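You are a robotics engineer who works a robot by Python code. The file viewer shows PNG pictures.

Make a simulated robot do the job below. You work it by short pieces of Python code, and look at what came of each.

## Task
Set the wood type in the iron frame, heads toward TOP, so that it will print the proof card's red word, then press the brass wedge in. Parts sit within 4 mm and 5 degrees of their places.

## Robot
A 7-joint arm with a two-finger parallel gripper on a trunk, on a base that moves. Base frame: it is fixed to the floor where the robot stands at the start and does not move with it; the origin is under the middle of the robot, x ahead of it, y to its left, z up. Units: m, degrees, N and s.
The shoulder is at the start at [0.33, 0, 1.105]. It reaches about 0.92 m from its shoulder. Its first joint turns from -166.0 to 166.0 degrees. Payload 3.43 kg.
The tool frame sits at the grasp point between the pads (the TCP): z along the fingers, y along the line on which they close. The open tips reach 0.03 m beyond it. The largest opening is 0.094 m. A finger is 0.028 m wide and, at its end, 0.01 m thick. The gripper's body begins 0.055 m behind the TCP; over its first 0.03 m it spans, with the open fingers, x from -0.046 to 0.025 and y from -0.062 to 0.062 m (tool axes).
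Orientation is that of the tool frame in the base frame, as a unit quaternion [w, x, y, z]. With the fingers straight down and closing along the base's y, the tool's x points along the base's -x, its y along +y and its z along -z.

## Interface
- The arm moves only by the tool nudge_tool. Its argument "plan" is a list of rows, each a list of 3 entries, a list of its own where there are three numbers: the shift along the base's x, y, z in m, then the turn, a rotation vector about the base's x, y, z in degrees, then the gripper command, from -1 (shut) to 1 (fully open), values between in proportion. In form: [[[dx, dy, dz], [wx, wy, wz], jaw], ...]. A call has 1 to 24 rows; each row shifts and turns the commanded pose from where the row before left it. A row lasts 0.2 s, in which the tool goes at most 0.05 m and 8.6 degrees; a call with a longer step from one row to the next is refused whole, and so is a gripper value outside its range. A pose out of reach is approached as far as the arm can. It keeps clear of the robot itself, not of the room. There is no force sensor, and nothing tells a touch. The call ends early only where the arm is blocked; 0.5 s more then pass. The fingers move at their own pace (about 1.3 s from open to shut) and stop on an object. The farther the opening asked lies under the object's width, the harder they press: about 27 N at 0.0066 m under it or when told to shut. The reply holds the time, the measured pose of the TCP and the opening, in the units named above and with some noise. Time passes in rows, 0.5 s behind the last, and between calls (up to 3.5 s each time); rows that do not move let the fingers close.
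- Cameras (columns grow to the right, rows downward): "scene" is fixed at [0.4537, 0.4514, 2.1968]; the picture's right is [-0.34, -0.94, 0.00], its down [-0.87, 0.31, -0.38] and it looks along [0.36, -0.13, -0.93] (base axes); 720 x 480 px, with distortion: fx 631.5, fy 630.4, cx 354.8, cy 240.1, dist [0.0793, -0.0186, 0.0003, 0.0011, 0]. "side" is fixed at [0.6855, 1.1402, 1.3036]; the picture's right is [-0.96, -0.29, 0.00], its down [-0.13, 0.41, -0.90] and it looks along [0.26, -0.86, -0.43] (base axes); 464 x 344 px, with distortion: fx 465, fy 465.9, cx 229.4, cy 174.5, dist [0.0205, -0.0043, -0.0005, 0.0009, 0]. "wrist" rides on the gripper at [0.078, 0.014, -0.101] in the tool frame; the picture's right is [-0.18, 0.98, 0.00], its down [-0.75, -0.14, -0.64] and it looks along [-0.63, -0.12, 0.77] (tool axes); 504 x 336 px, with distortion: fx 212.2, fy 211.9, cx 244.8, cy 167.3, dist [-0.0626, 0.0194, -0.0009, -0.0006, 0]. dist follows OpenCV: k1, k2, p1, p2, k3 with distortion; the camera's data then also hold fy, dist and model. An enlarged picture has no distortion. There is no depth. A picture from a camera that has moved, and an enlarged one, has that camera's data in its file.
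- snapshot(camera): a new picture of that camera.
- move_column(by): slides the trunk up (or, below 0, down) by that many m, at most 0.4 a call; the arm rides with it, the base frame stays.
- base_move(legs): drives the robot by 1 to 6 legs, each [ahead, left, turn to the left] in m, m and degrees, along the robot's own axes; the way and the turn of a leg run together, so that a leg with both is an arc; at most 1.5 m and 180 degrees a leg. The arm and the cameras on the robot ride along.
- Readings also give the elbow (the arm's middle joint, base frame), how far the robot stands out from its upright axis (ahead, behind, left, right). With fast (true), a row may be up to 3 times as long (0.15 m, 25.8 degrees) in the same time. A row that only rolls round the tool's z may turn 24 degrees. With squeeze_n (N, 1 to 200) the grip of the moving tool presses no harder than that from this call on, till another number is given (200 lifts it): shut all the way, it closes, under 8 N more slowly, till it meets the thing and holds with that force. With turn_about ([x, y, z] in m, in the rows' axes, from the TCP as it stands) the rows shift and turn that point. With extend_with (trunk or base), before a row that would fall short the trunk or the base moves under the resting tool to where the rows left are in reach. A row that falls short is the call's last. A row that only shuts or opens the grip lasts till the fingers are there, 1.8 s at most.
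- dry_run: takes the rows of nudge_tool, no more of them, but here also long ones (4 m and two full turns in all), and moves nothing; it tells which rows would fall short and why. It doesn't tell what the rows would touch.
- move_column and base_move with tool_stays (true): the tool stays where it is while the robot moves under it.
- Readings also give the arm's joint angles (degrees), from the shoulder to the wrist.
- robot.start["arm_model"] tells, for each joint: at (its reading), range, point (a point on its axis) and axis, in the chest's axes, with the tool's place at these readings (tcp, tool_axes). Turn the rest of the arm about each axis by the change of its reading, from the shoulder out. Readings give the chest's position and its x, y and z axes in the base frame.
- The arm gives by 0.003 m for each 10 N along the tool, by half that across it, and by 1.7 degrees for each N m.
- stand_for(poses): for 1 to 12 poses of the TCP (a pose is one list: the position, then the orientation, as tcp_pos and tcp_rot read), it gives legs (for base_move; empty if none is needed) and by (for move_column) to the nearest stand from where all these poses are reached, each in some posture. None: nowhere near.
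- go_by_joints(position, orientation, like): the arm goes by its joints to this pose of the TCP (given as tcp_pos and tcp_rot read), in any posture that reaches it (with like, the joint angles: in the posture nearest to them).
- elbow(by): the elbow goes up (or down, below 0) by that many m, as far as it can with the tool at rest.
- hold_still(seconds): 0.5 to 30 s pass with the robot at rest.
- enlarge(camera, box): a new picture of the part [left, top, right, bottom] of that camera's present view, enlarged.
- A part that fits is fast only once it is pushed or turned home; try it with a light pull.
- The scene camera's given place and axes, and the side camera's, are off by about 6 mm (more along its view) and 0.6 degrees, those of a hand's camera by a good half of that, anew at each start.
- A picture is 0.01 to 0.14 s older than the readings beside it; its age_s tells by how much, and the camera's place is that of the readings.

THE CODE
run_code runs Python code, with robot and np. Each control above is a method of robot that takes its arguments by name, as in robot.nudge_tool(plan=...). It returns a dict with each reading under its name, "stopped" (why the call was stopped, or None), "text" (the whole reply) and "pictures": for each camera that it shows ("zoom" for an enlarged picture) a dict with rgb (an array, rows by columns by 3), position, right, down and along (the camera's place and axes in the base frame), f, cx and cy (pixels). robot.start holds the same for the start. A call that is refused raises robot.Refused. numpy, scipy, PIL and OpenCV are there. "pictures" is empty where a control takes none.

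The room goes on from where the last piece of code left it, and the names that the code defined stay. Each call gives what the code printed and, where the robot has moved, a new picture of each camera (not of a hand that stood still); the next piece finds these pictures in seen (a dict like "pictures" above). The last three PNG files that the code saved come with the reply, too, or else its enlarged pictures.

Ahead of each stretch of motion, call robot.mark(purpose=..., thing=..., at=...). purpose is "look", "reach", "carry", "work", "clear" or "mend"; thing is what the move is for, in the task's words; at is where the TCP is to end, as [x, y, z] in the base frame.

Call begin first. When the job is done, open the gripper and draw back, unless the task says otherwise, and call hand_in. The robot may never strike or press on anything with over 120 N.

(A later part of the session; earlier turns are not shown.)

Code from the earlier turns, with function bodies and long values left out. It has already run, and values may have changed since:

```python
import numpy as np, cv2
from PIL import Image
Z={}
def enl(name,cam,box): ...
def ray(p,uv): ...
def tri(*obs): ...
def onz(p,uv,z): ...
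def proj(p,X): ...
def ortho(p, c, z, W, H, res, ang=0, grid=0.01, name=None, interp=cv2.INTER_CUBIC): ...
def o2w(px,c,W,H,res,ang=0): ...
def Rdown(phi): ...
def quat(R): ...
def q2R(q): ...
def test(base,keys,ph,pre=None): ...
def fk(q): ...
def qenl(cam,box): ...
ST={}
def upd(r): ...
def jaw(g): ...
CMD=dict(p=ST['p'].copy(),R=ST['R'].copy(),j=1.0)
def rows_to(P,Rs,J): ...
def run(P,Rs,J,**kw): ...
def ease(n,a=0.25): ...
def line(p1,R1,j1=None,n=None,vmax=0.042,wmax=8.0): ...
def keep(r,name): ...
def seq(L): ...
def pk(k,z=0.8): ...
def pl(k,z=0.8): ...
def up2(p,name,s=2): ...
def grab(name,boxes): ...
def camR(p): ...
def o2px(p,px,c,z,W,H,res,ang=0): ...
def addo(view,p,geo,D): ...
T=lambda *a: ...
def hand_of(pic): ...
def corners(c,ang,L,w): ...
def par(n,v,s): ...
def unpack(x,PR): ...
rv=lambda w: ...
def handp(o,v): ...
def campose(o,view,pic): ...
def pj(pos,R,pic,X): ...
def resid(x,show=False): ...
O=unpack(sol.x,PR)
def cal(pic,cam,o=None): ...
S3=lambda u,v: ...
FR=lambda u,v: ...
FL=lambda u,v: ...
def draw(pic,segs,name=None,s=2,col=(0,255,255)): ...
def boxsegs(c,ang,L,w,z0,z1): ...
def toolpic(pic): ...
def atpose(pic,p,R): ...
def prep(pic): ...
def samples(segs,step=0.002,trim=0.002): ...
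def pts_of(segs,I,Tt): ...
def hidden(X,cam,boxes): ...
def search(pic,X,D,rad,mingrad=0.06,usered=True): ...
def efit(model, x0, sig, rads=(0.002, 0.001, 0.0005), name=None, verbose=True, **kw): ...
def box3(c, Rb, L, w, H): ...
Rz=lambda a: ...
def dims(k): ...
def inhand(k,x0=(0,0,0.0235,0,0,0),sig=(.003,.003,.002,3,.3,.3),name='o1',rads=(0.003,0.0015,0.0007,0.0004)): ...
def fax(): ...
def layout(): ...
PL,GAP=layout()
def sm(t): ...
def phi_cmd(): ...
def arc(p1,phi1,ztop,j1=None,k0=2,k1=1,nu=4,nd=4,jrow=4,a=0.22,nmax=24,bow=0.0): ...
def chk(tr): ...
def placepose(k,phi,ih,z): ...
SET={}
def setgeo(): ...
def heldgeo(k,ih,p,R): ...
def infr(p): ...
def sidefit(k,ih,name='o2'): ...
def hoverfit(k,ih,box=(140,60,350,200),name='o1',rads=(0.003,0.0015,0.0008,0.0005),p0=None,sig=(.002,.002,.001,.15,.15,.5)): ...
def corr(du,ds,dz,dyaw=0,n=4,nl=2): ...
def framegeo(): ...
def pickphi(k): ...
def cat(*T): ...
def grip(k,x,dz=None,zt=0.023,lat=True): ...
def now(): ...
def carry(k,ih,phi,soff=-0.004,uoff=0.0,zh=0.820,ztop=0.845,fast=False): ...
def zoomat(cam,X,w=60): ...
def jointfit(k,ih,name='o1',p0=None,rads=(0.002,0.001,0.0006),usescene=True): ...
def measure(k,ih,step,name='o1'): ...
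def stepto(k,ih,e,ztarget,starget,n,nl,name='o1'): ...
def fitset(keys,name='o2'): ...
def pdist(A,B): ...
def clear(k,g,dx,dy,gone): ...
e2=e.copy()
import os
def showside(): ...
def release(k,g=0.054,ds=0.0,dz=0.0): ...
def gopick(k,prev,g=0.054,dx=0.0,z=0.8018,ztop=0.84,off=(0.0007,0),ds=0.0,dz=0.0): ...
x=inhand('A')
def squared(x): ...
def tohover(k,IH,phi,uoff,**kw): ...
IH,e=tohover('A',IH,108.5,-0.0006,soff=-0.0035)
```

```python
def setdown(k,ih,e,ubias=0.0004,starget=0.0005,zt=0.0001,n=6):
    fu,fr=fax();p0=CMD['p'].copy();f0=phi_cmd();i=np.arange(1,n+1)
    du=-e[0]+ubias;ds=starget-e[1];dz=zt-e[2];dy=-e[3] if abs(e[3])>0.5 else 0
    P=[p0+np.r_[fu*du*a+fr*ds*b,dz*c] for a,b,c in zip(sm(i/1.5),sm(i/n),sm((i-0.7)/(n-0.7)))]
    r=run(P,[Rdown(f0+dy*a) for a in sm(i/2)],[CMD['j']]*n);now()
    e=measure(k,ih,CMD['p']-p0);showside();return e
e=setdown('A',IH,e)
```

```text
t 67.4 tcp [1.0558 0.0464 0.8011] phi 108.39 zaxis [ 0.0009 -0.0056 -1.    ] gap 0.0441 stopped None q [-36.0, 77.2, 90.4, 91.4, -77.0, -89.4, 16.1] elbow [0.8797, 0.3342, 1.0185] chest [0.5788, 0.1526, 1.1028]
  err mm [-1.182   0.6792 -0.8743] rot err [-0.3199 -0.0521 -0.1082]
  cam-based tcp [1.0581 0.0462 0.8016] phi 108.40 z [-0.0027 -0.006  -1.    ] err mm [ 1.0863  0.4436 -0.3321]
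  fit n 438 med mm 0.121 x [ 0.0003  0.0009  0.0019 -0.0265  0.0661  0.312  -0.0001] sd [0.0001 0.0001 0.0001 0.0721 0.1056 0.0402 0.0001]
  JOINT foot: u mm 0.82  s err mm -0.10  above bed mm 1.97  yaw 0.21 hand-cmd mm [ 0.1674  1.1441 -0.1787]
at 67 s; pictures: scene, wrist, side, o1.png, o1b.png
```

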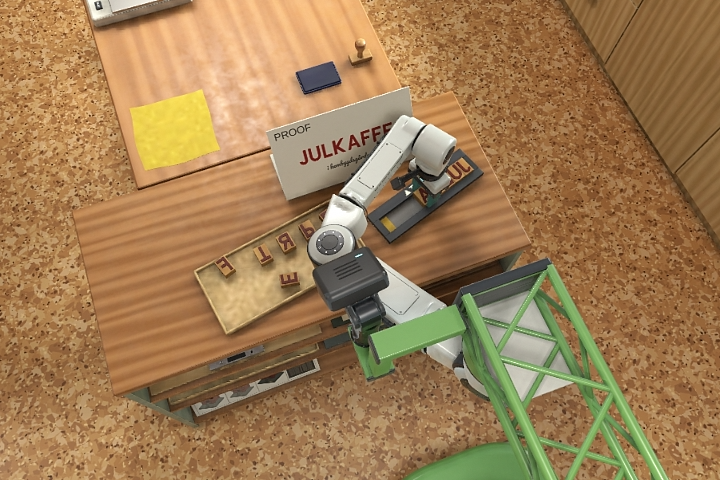

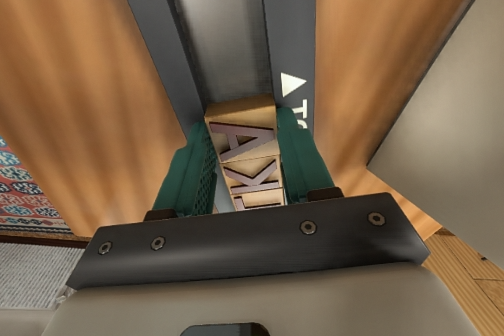

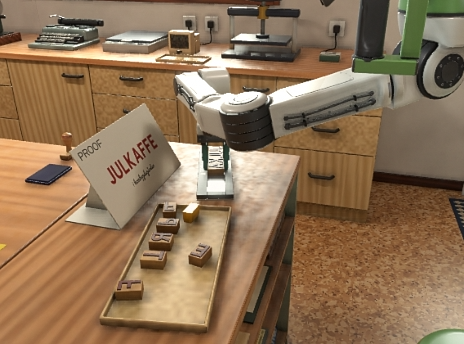

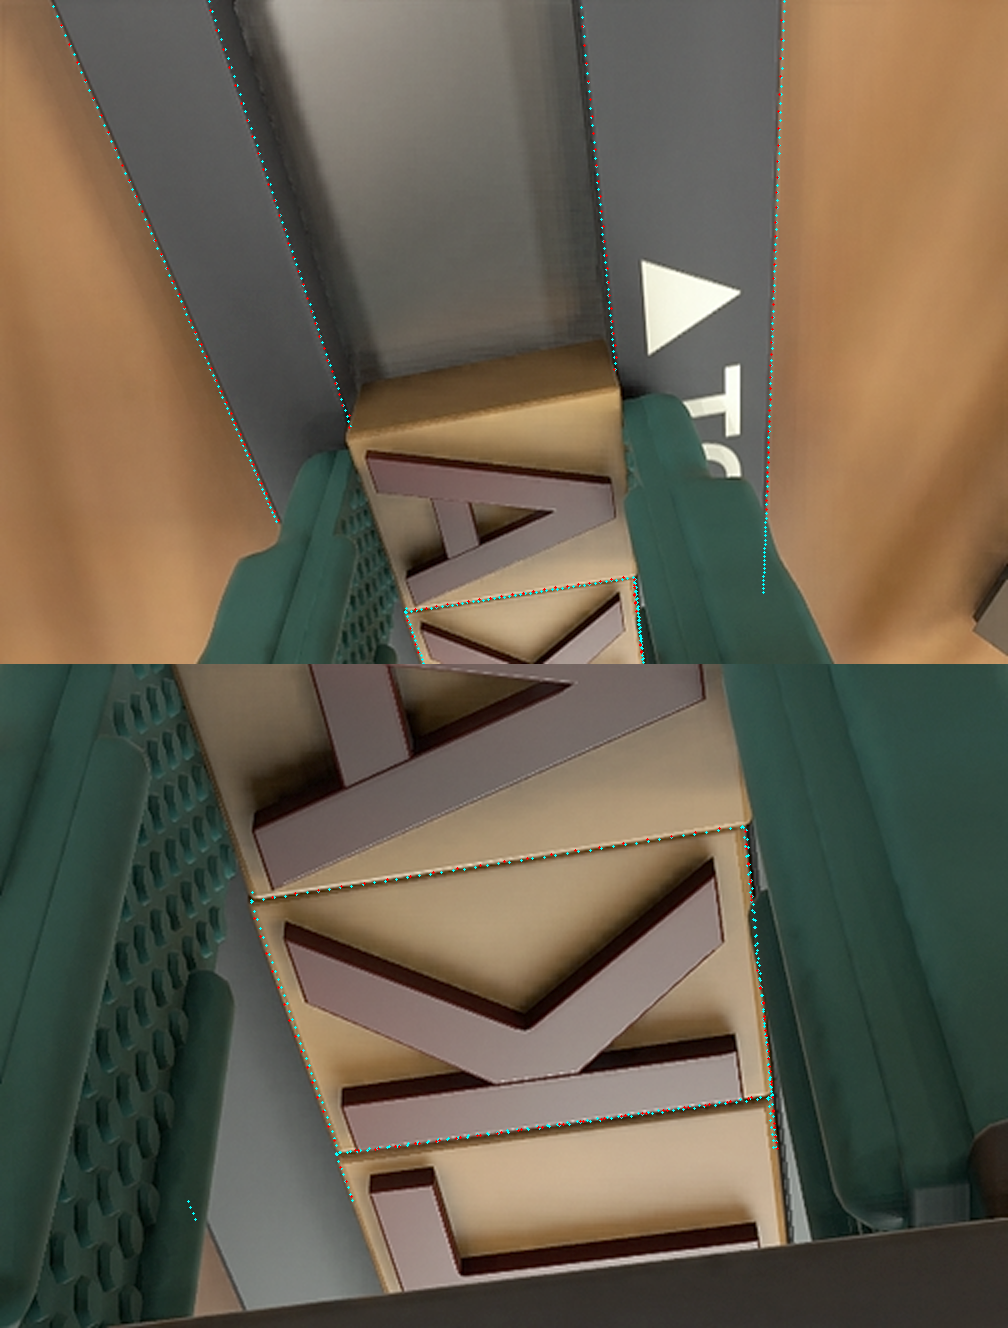

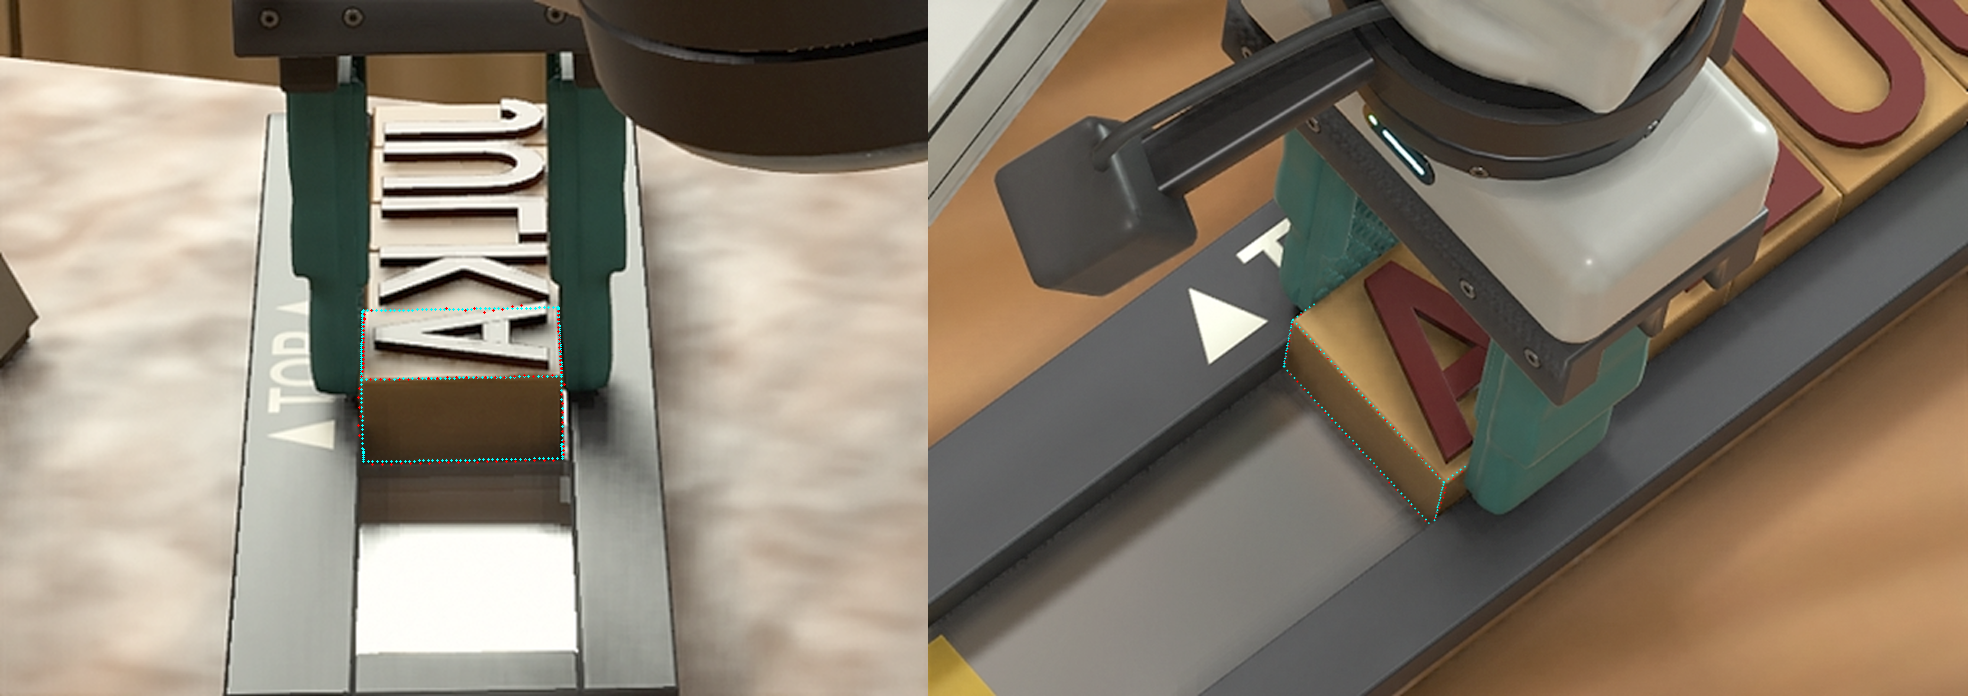

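```python
SET['A']=(e[0],PL['A']+e[1],0.0)
r=gopick('F1','A',dz=-0.0016,z=0.8022)
x=inhand('F1')
fitset(['J','U','L','K','A'])
```

```text
t 68.5 tcp [1.0549 0.0456 0.7997] phi 108.39 zaxis [ 0.0005 -0.0028 -1.    ] gap 0.0537 stopped None q [-35.8, 77.0, 90.6, 91.3, -76.7, -89.3, 15.9] elbow [0.8822, 0.3349, 1.0204] chest [0.5789, 0.1527, 1.1027]
  err mm [-2.082  -0.1208 -0.6743] rot err [-0.16   -0.0261 -0.1082]
20 rows; max step 0.04177435268693034 0.14047240594583635 every row is in reach
t 73.1 tcp [1.0437 0.5685 0.7998] phi 110.36 zaxis [-0.0023 -0.0033 -1.    ] gap 0.0537 stopped None q [-72.1, 78.3, 84.7, 52.9, -77.8, -86.9, 89.1] elbow [0.7158, 0.4859, 1.0355] chest [0.5786, 0.1527, 1.1052]
  err mm [-1.8291  1.5611 -2.4   ] rot err [-0.188   0.131   0.1102]
  cam-based tcp [1.0456 0.5695 0.8002] phi 110.41 z [-0.0042 -0.0054 -1.    ] err mm [ 0.0257  2.5305 -2.0354]
  fit n 96 med mm 0.098 x [-0.0015  0.0002  0.0235  0.789  -0.0291  0.0655] sd [0.0002 0.0001 0.0003 0.3091 0.2769 0.2391]
   J u 0.05  s err 0.76  yaw -0.35
   U u -0.06  s err 0.20  yaw 0.23
   L u 0.08  s err 0.14  yaw 0.35
   K u 0.34  s err 0.40  yaw -0.11
   A u 0.78  s err 1.03  yaw 0.36
at 73 s; pictures: scene, wrist, side, o1.png, o2.png
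```

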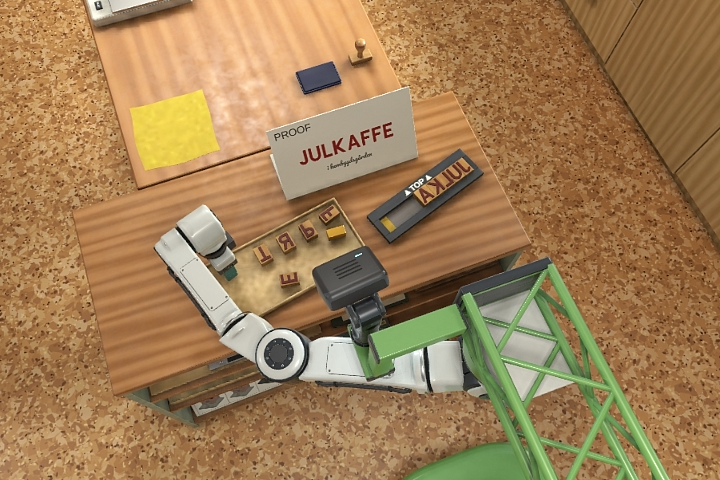

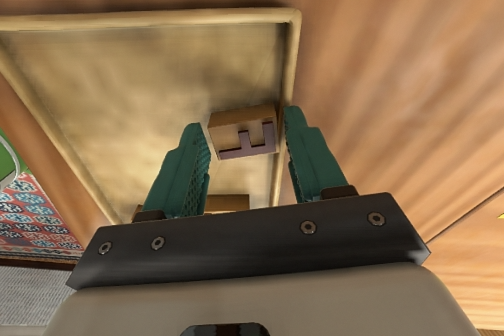

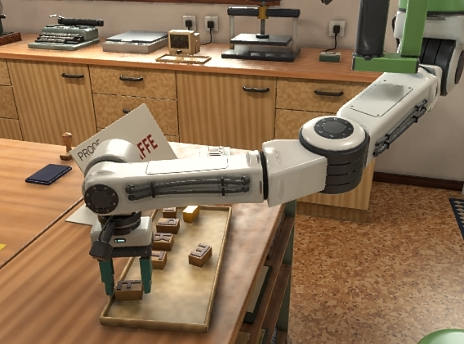

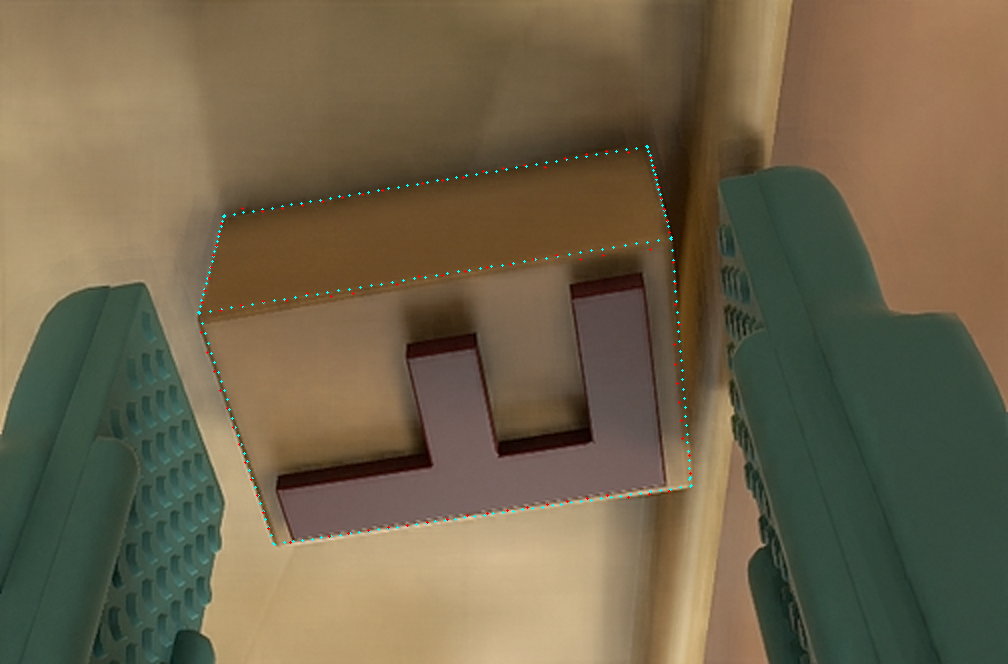

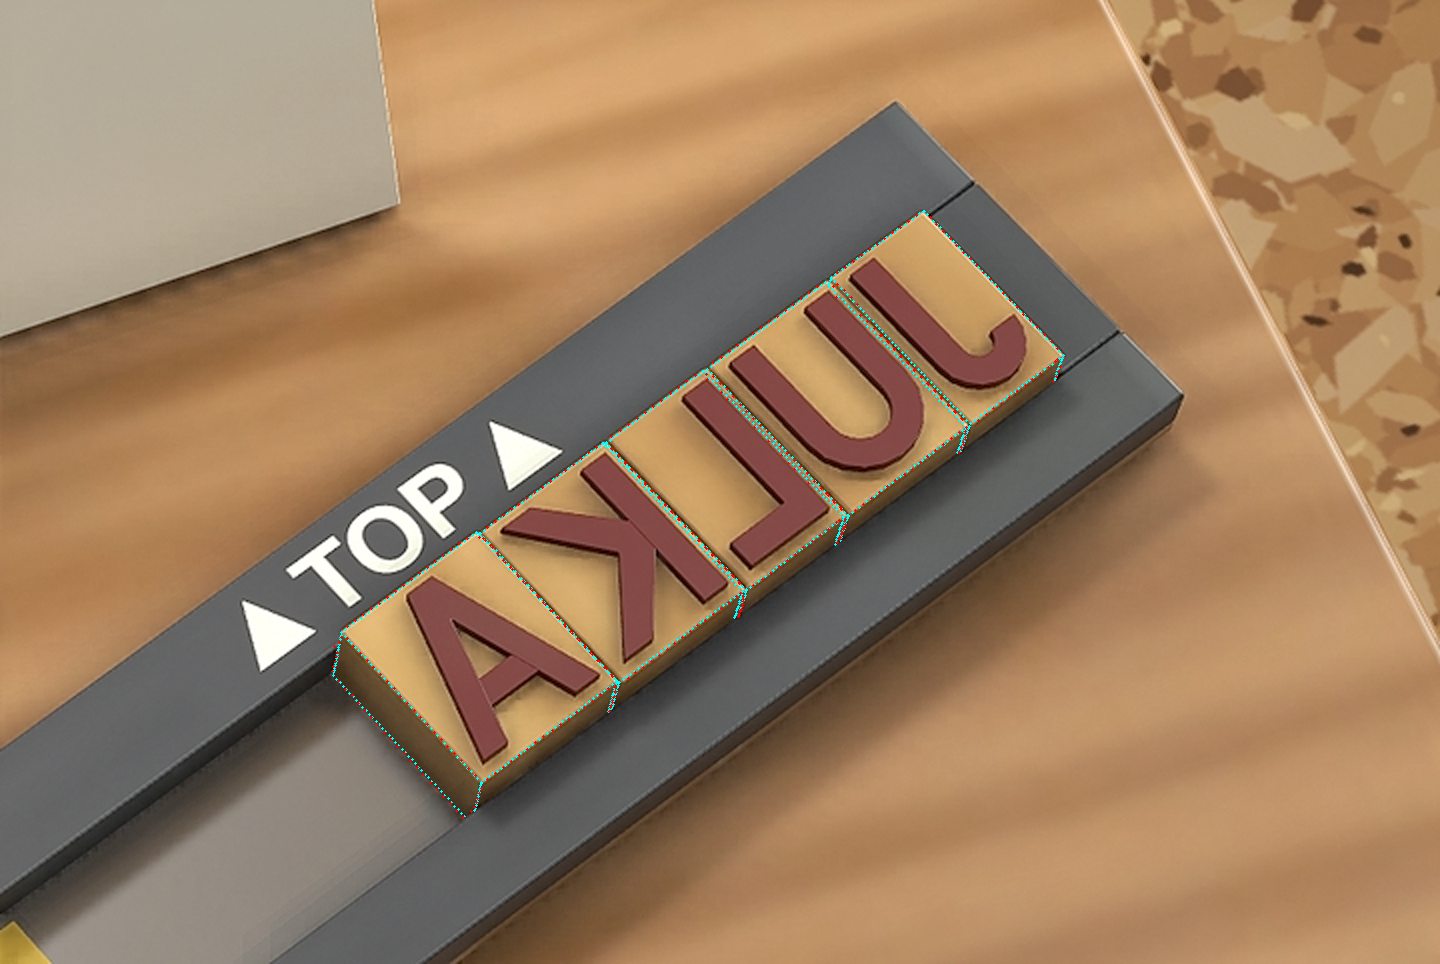

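```python
r=grip('F1',x,lat=False,dz=0)
assert 0.042<ST['gap']<0.046
IH=squared(inhand('F1',x0=x,name=None))
IH,e=tohover('F1',IH,108.5,-0.0002,soff=-0.0035,zh=0.817)
```

```text
t 74.7 tcp [1.0438 0.5684 0.8002] phi 110.36 zaxis [-0.0051 -0.0038 -1.    ] gap 0.0437 stopped None q [-72.0, 78.4, 84.7, 52.8, -77.8, -87.0, 89.1] elbow [0.7175, 0.4853, 1.0361] chest [0.5786, 0.1527, 1.1052]
  err mm [-1.7291  1.4611 -2.    ] rot err [-0.2165  0.2906  0.1102]
  cam-based tcp [1.0458 0.5684 0.8017] phi 110.45 z [-0.0055 -0.0049 -1.    ] err mm [ 0.2522  1.4941 -0.495 ]
  fit n 92 med mm 0.053 x [-0.0017  0.0002  0.0236  0.0894 -0.0227  0.241 ] sd [0.0002 0.0001 0.0003 0.2694 0.2794 0.2251]
19 0.041257874231650664 0.14983723300888377 every row is in reach
t 78.9 tcp [1.0417 0.0866 0.8145] phi 108.39 zaxis [-0.0023 -0.0032 -1.    ] gap 0.0437 stopped None q [-42.4, 75.4, 87.4, 96.7, -75.5, -93.8, 18.2] elbow [0.8585, 0.3652, 1.0112] chest [0.5768, 0.1518, 1.1012]
  err mm [-1.8433  2.3741 -2.5   ] rot err [-0.186   0.1339 -0.1082]
  cam-based tcp [1.0442 0.0862 0.815 ] phi 108.56 z [-0.0041 -0.0026 -1.    ] err mm [ 0.6936  2.0129 -2.0433]
  fit n 79 med mm 0.072 x [-0.001   0.0007  0.022  -0.2911  0.0349  0.1234] sd [0.0002 0.0001 0.0003 0.3109 0.2878 0.2369]
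  slip [ 0.7364  0.4667 -1.6321]
  fit n 369 med mm 0.101 x [-0.0004 -0.0001 -0.0003  0.1706 -0.0447  0.2471 -0.0001] sd [0.0001 0.0001 0.0001 0.0674 0.1025 0.0361 0.0001]
  JOINT foot: u mm 0.15  s err mm -5.52  above bed mm 15.67  yaw 0.22 hand-cmd mm [-0.2886  1.5405 -1.3963]
at 79 s; pictures: scene, wrist, side, o1.png, o1b.png
```

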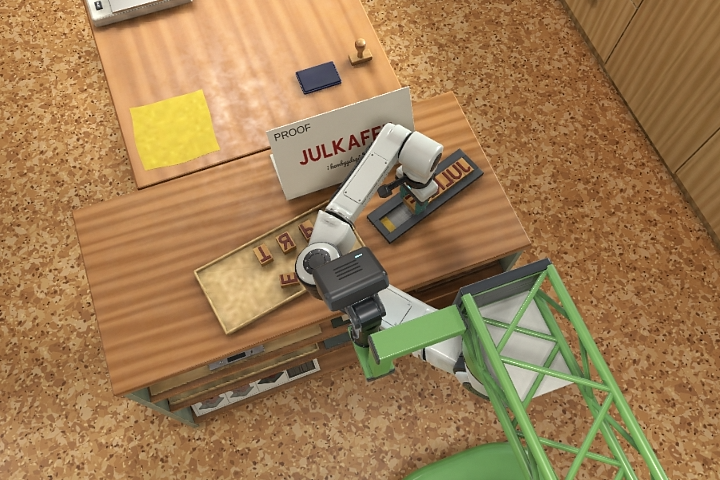

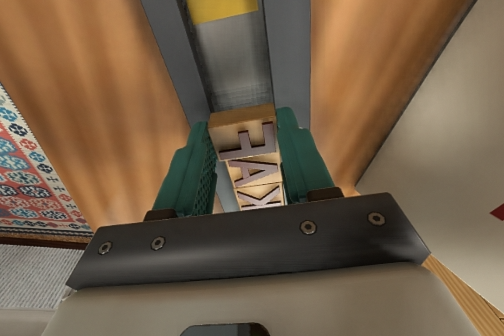

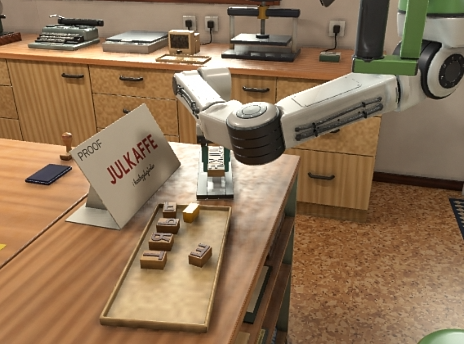

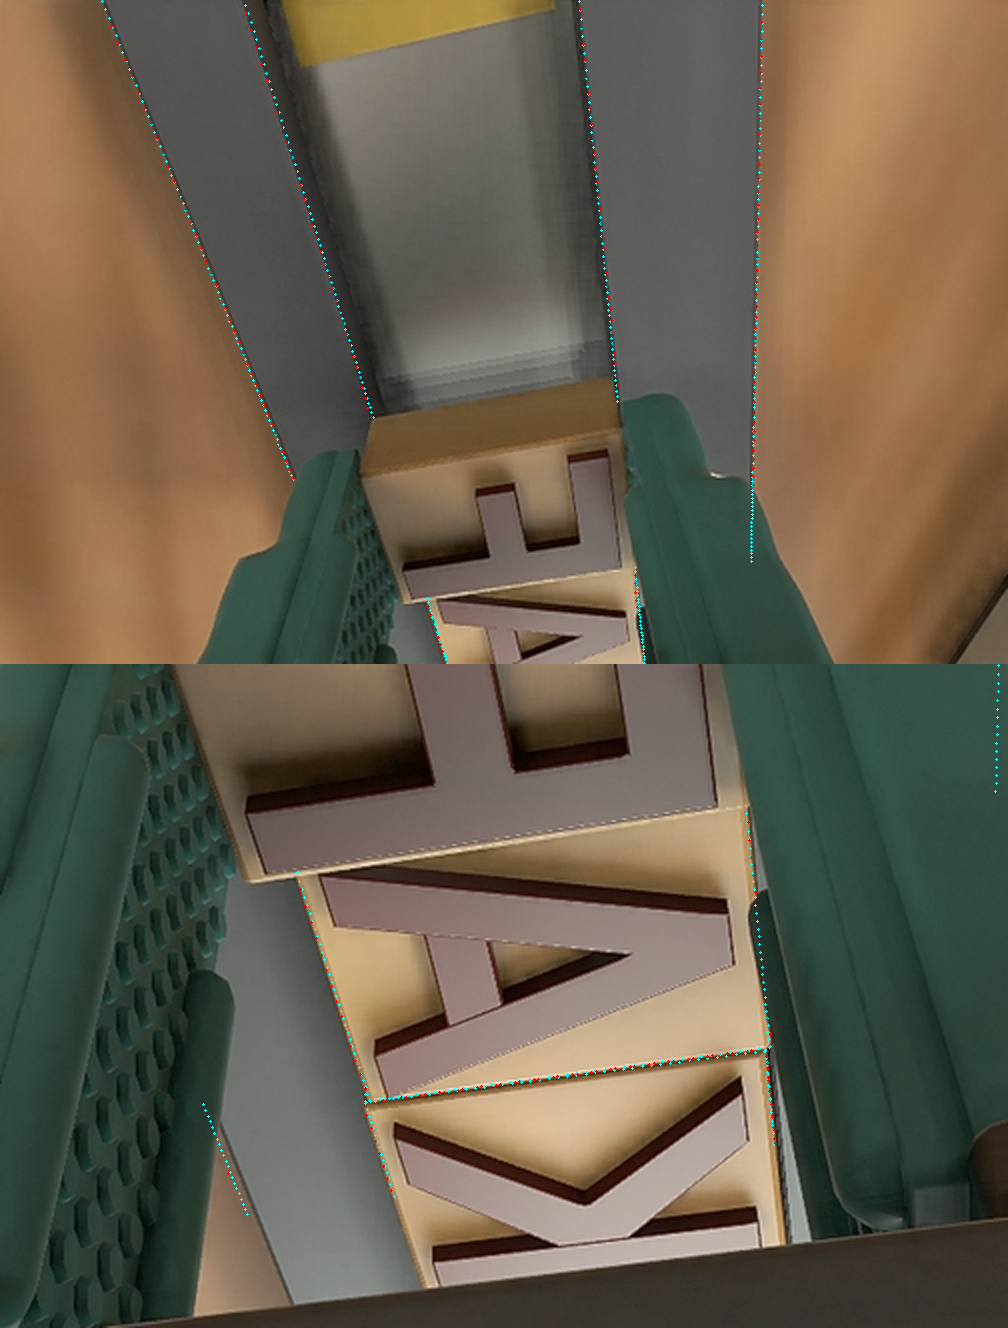

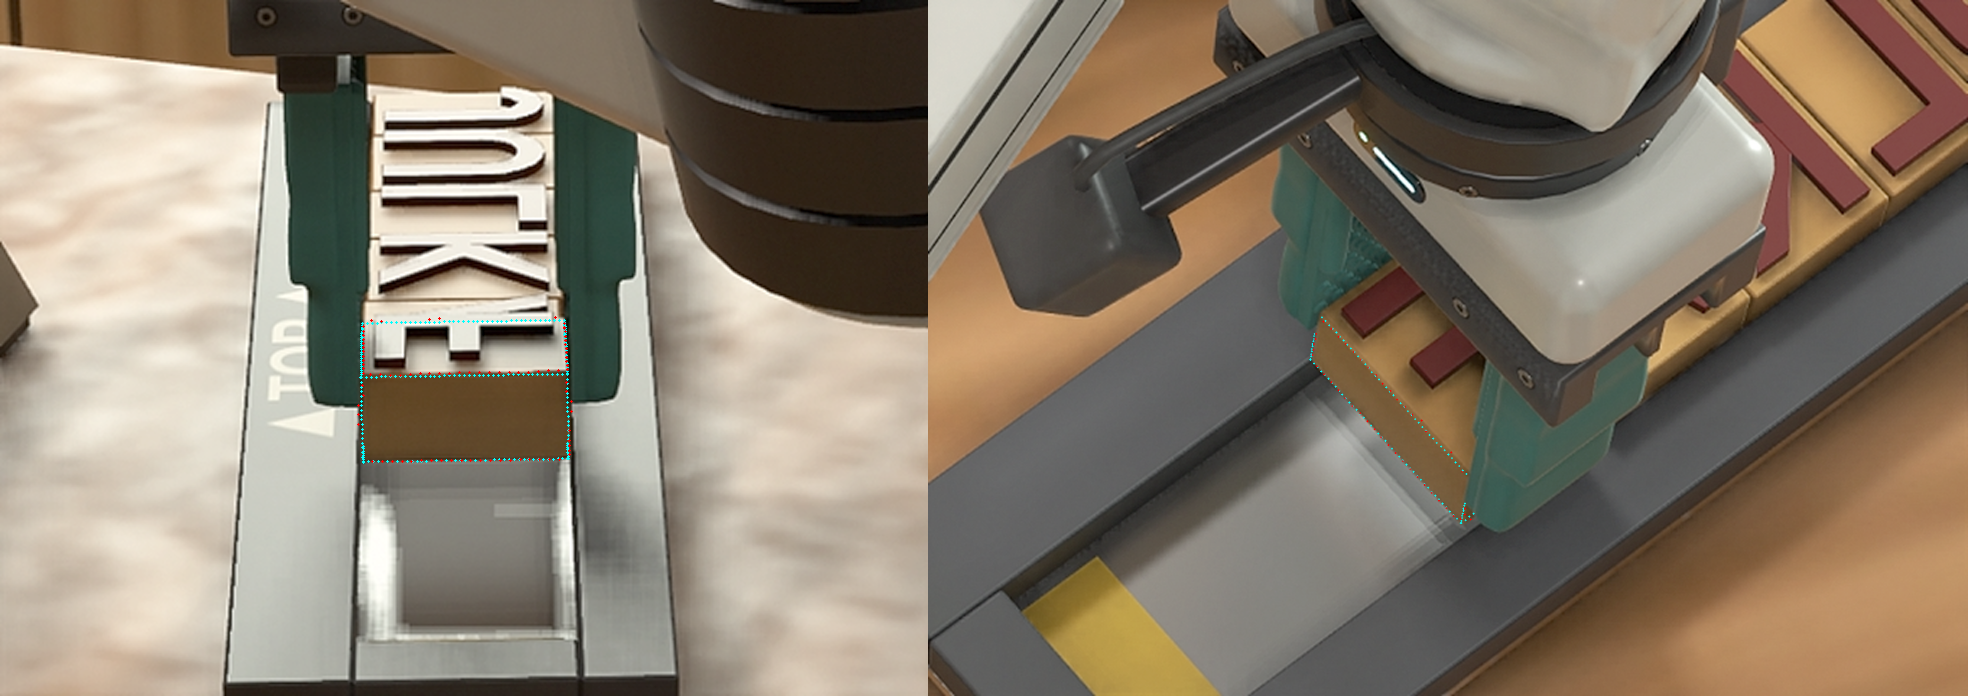

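```python
e=setdown('F1',IH,e,ubias=0.0001,starget=0.0,zt=-0.0005,n=5)
```

```text
t 80.2 tcp [1.0436 0.0797 0.7996] phi 108.48 zaxis [-0.0023 -0.0032 -1.    ] gap 0.0437 stopped None q [-41.6, 74.1, 88.3, 95.6, -74.0, -92.8, 18.2] elbow [0.8635, 0.3617, 1.0034] chest [0.5767, 0.1518, 1.1013]
  err mm [-1.6438  0.7276 -1.2257] rot err [-0.1861  0.134  -0.0152]
  cam-based tcp [1.0453 0.0787 0.8008] phi 108.45 z [-0.0014 -0.0021 -1.    ] err mm [ 0.0199 -0.3084 -0.0746]
  fit n 363 med mm 0.135 x [-0.0001 -0.      0.001   0.0246  0.1055  0.2918 -0.0001] sd [0.0001 0.0001 0.0001 0.0789 0.1115 0.0535 0.0001]
  JOINT foot: u mm -0.04  s err mm 0.06  above bed mm 0.50  yaw 0.26 hand-cmd mm [-0.3537  1.5375 -0.3966]
at 80 s; pictures: scene, wrist, side, o1.png, o1b.png
```

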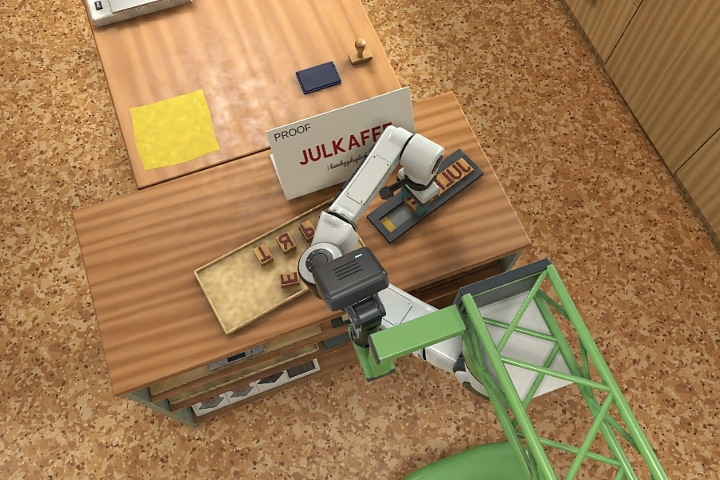

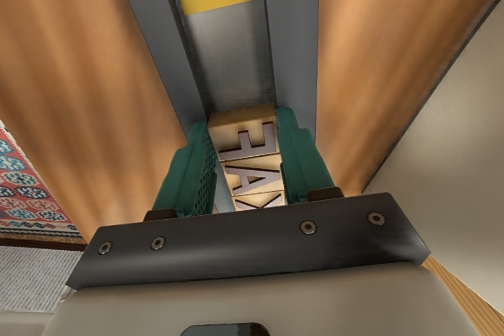

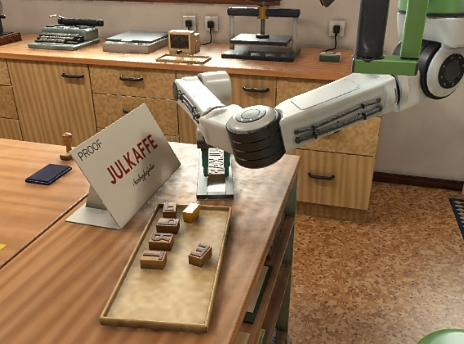

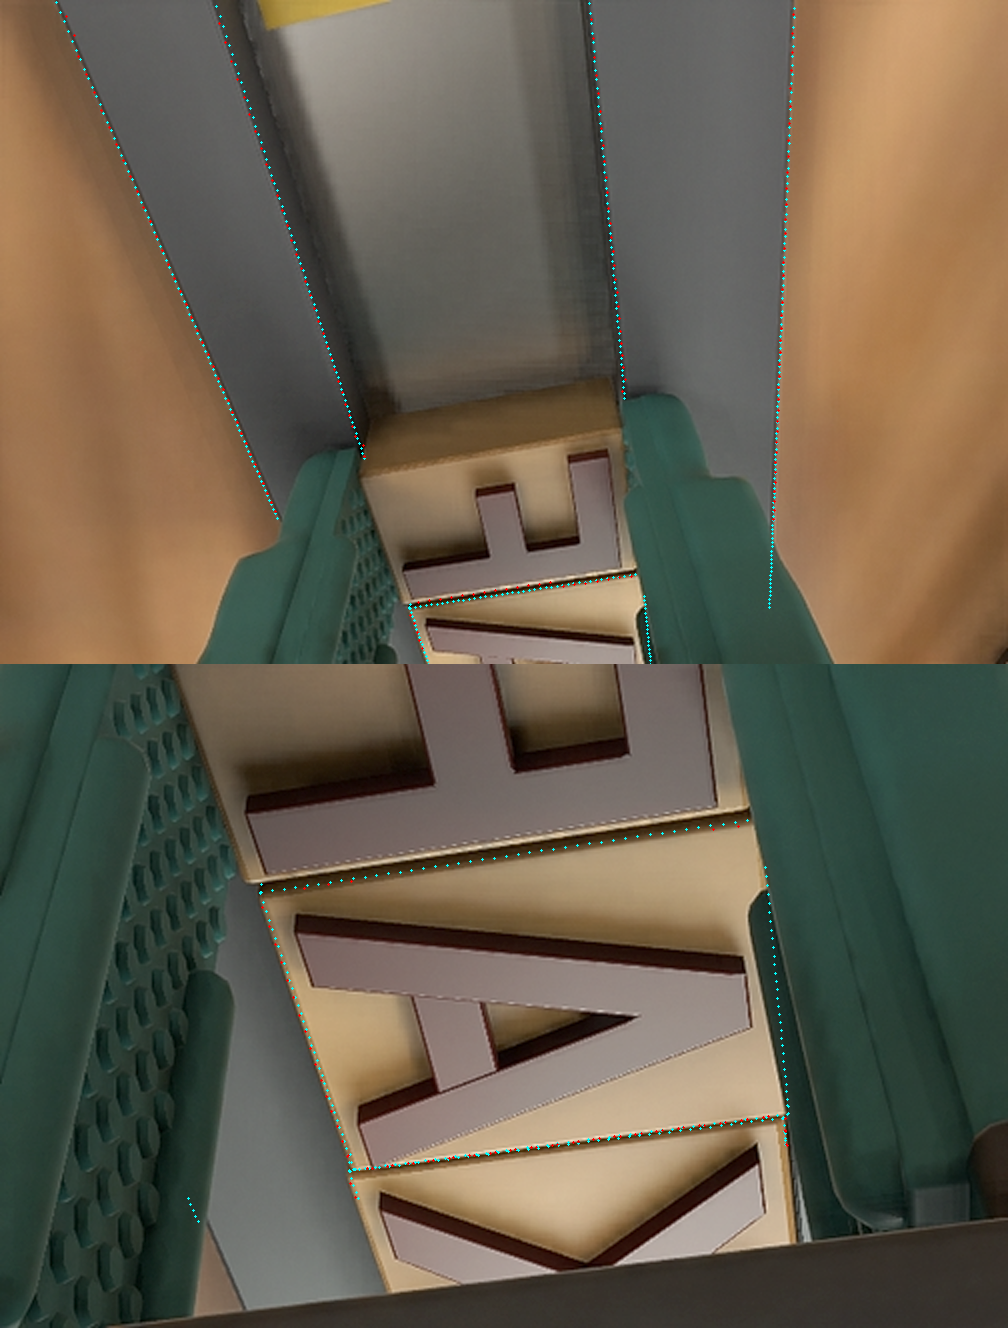

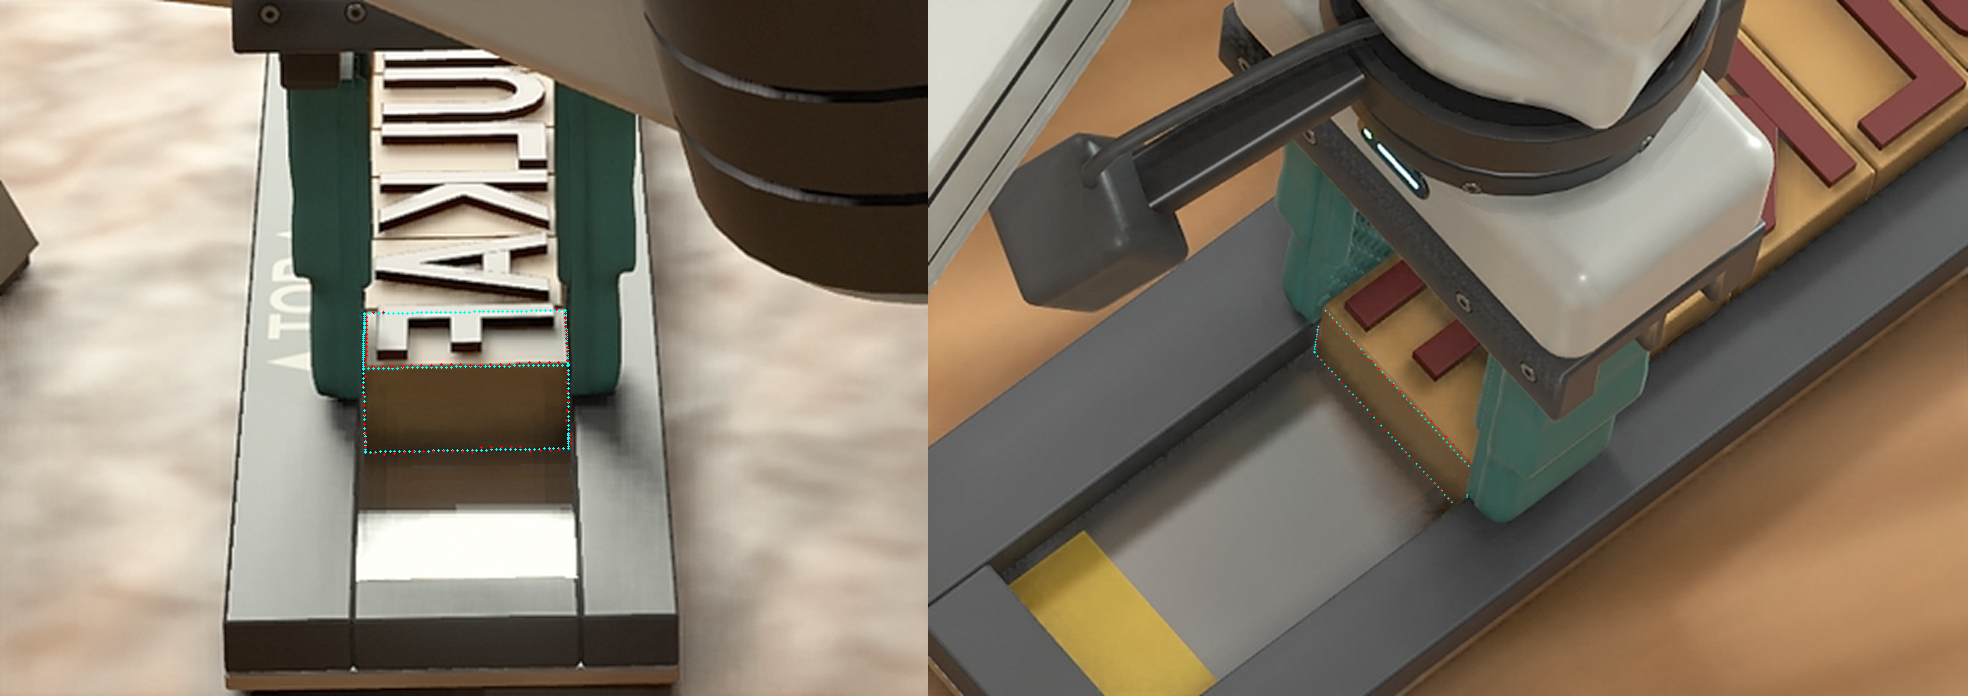

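```python
SET['F1']=(e[0],PL['F1']+e[1],0.0)
r=gopick('F2','F1',dx=0.001,z=0.8022)
x=inhand('F2')
fitset(['L','K','A','F1'])
```

```text
t 81.5 tcp [1.0437 0.0797 0.7991] phi 108.39 zaxis [-0.0023 -0.0032 -1.    ] gap 0.0538 stopped None q [-41.5, 74.1, 88.3, 95.5, -74.0, -92.8, 18.3] elbow [0.86, 0.3637, 1.0024] chest [0.5767, 0.1518, 1.1012]
  err mm [-1.5438  0.7276 -1.7257] rot err [-0.186   0.1339 -0.1082]
19 rows; max step 0.01826483755411402 7.794095156403298 every row is in reach
t 85.8 tcp [1.0856 0.2897 0.7994] phi 199.34 zaxis [-0.0023  0.0016 -1.    ] gap 0.0538 stopped None q [-59.0, 71.3, 80.9, 82.9, -69.9, -95.9, -40.6] elbow [0.7812, 0.4319, 0.9895] chest [0.5793, 0.1527, 1.1012]
  err mm [-2.8966  1.452  -2.8   ] rot err [ 0.0933  0.1325 -0.3519]
  cam-based tcp [1.0885 0.2896 0.8014] phi 199.31 z [-0.0008  0.0001 -1.    ] err mm [-0.0362  1.3409 -0.7617]
  fit n 100 med mm 0.056 x [ 0.0003 -0.0019  0.0229 -0.6328 -0.0325  0.0537] sd [0.0001 0.0001 0.0003 0.2468 0.2783 0.2092]
   J u 0.05  s err 0.76  yaw -0.35
   U u -0.06  s err 0.20  yaw 0.23
   L u 0.07  s err 0.15  yaw 0.27
   K u 0.27  s err 0.67  yaw -0.78
   A u 0.89  s err 1.17  yaw 0.09
   F1 u 0.04  s err 0.43  yaw 0.39
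at 86 s; pictures: scene, wrist, side, o1.png, o2.png
```

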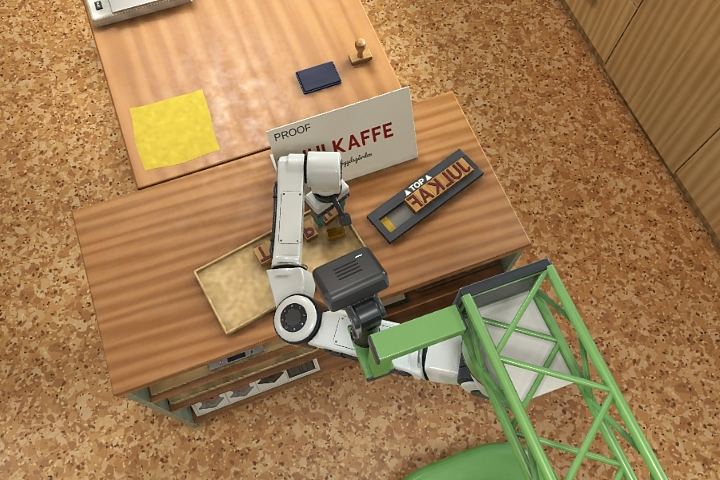

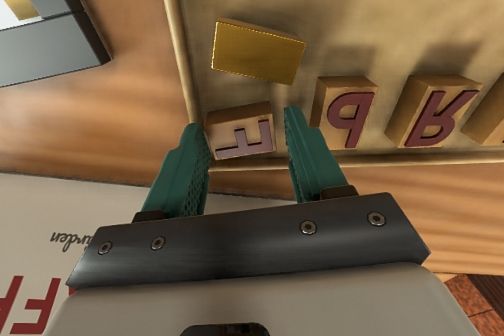

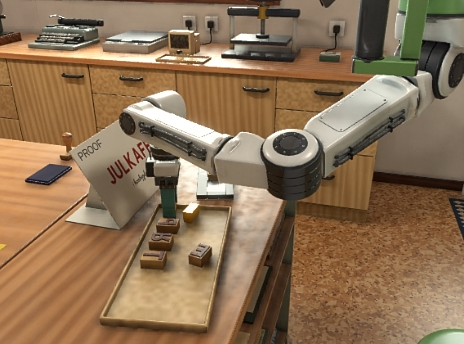

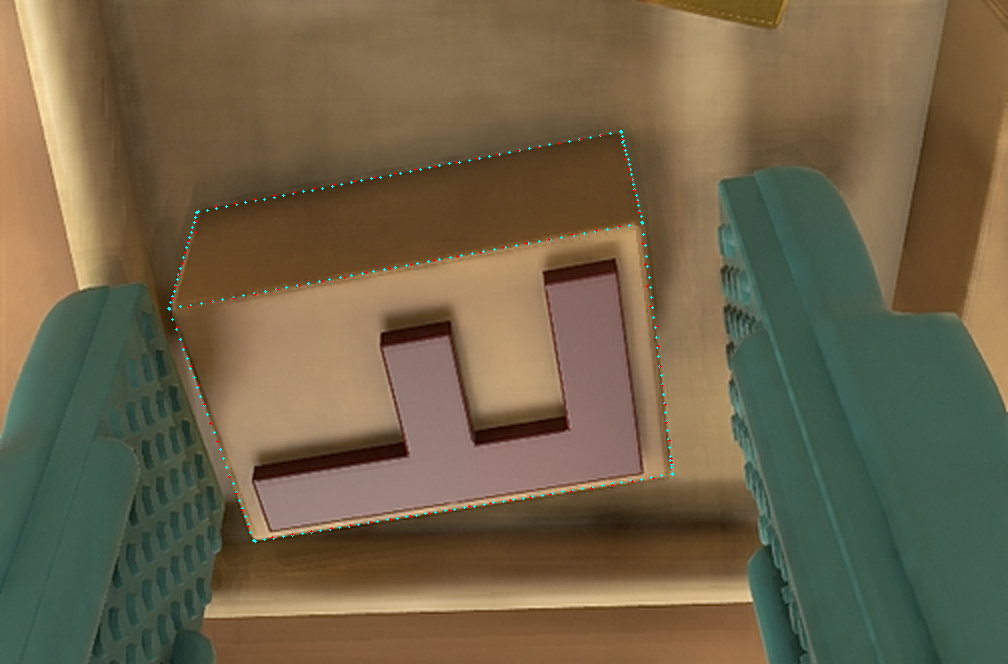

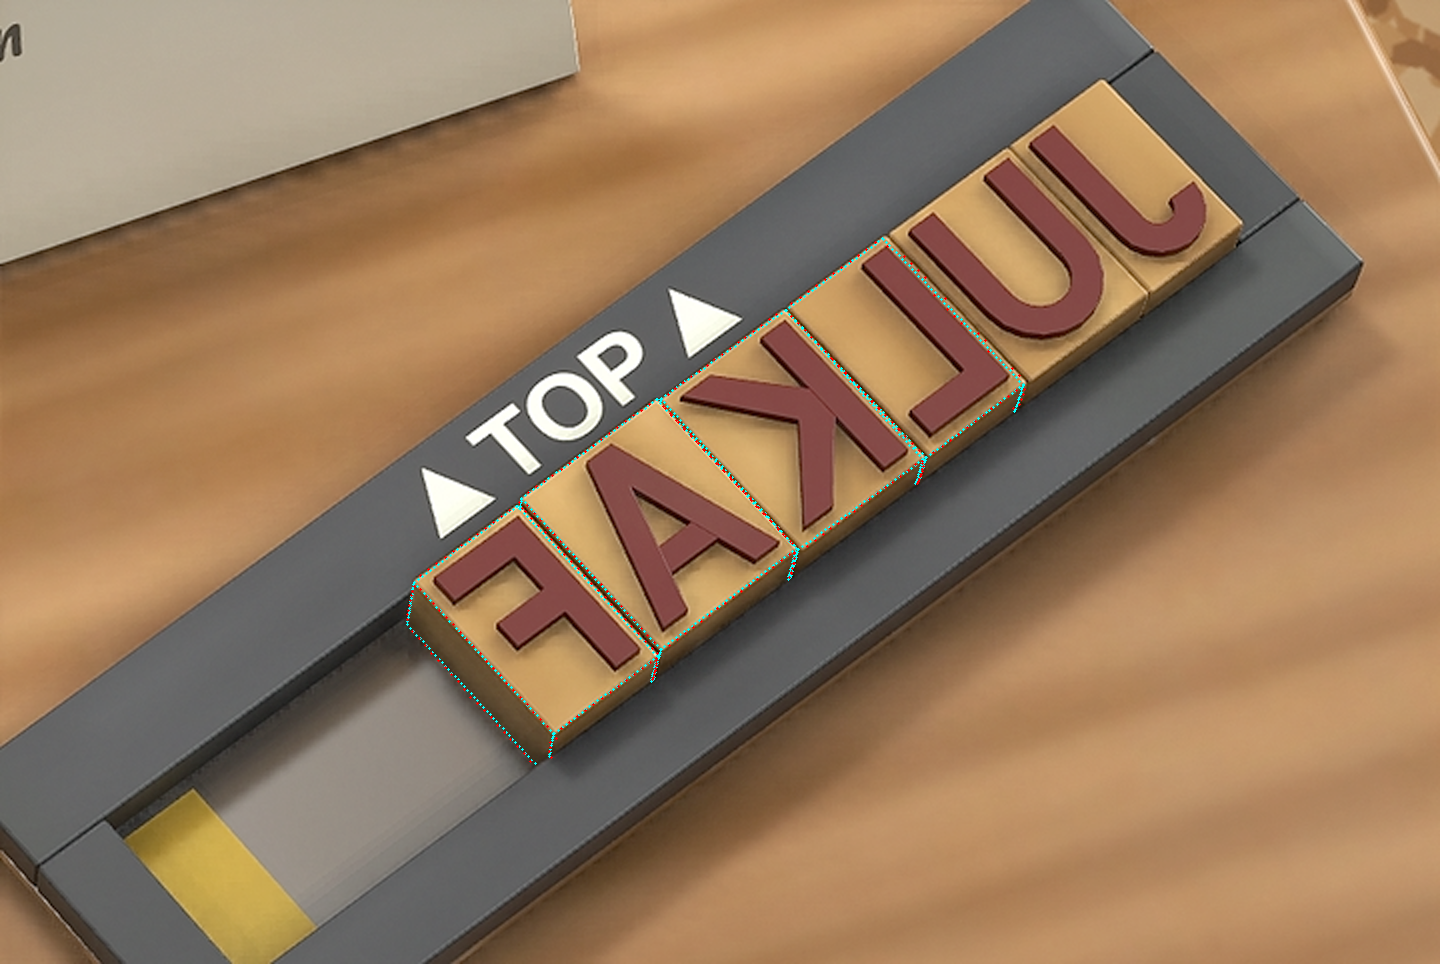

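```python
pw=prep(atpose(qenl('wrist',[200,5,320,95]),ST['pm'],ST['Rc']));Z['wedge_top']=pw
def mW(x):
    S,bx=box3(np.r_[x[:2],0.7832],Rz(x[2]),x[3],x[4],0.02);return [(pw,S[0::3],[bx])]
xw=efit(mW,[O['W'][0]+0.001,O['W'][1],O['W'][2],0.0434,0.0212],[.003,.003,2,.001,.001],(0.003,0.0015,0.0007),'o3',usered=False)
r=grip('F2',x,dz=0)
assert 0.042<ST['gap']<0.046
IH=squared(inhand('F2',x0=[0,0,0.023,0,0,0],name=None))
IH,e=tohover('F2',IH,108.5,-0.0002,soff=-0.003,zh=0.817)
```

```text
fit n 54 med mm 0.069 x [ 1.0349  0.2882 86.8576  0.0423  0.0206] sd [0.0001 0.0001 0.2632 0.0002 0.0001]
t 87.2 tcp [1.0875 0.2891 0.8005] phi 199.58 zaxis [ 0.002   0.0003 -1.    ] gap 0.0438 stopped None q [-58.9, 71.7, 81.6, 83.1, -70.4, -95.1, -41.3] elbow [0.7841, 0.4379, 0.9918] chest [0.5784, 0.1524, 1.1026]
  err mm [-1.3605  2.742  -1.7   ] rot err [ 0.0196 -0.113  -0.1066]
  cam-based tcp [1.0877 0.2871 0.8023] phi 199.58 z [ 0.0025  0.0002 -1.    ] err mm [-1.1222  0.7098  0.1018]
  fit n 81 med mm 0.053 x [ 0.0006  0.0002  0.0241 -0.2558 -0.0071  0.1668] sd [0.0002 0.0001 0.0003 0.2779 0.2891 0.2112]
19 0.015830221989450177 7.794095156403277 every row is in reach
t 91.4 tcp [1.0343 0.1104 0.8144] phi 108.30 zaxis [-0.0044  0.0007 -1.    ] gap 0.0438 stopped None q [-46.3, 75.0, 87.7, 98.9, -75.1, -94.2, 20.0] elbow [0.8428, 0.3847, 1.011] chest [0.5795, 0.1522, 1.1024]
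  err mm [-0.9174  1.3172 -2.6   ] rot err [ 0.0409  0.2528 -0.2011]
  cam-based tcp [1.0358 0.1096 0.8142] phi 108.23 z [-0.0029  0.0012 -1.    ] err mm [ 0.5903  0.4747 -2.8269]
  fit n 75 med mm 0.052 x [ 0.0008  0.0004  0.0238 -0.0632  0.008  -0.0032] sd [0.0002 0.0001 0.0003 0.2973 0.2868 0.2288]
  slip [ 0.2266  0.189  -0.2954]
  fit n 447 med mm 0.116 x [ 0.0001  0.0001 -0.001   0.124   0.0667  0.3113 -0.    ] sd [0.0001 0.0001 0.0001 0.0722 0.1041 0.0375 0.0001]
  JOINT foot: u mm 0.37  s err mm -4.22  above bed mm 13.59  yaw 0.07 hand-cmd mm [ 0.3227  1.0325 -2.3937]
at 91 s; pictures: scene, wrist, side, o3.png, o1.png, o1b.png
```

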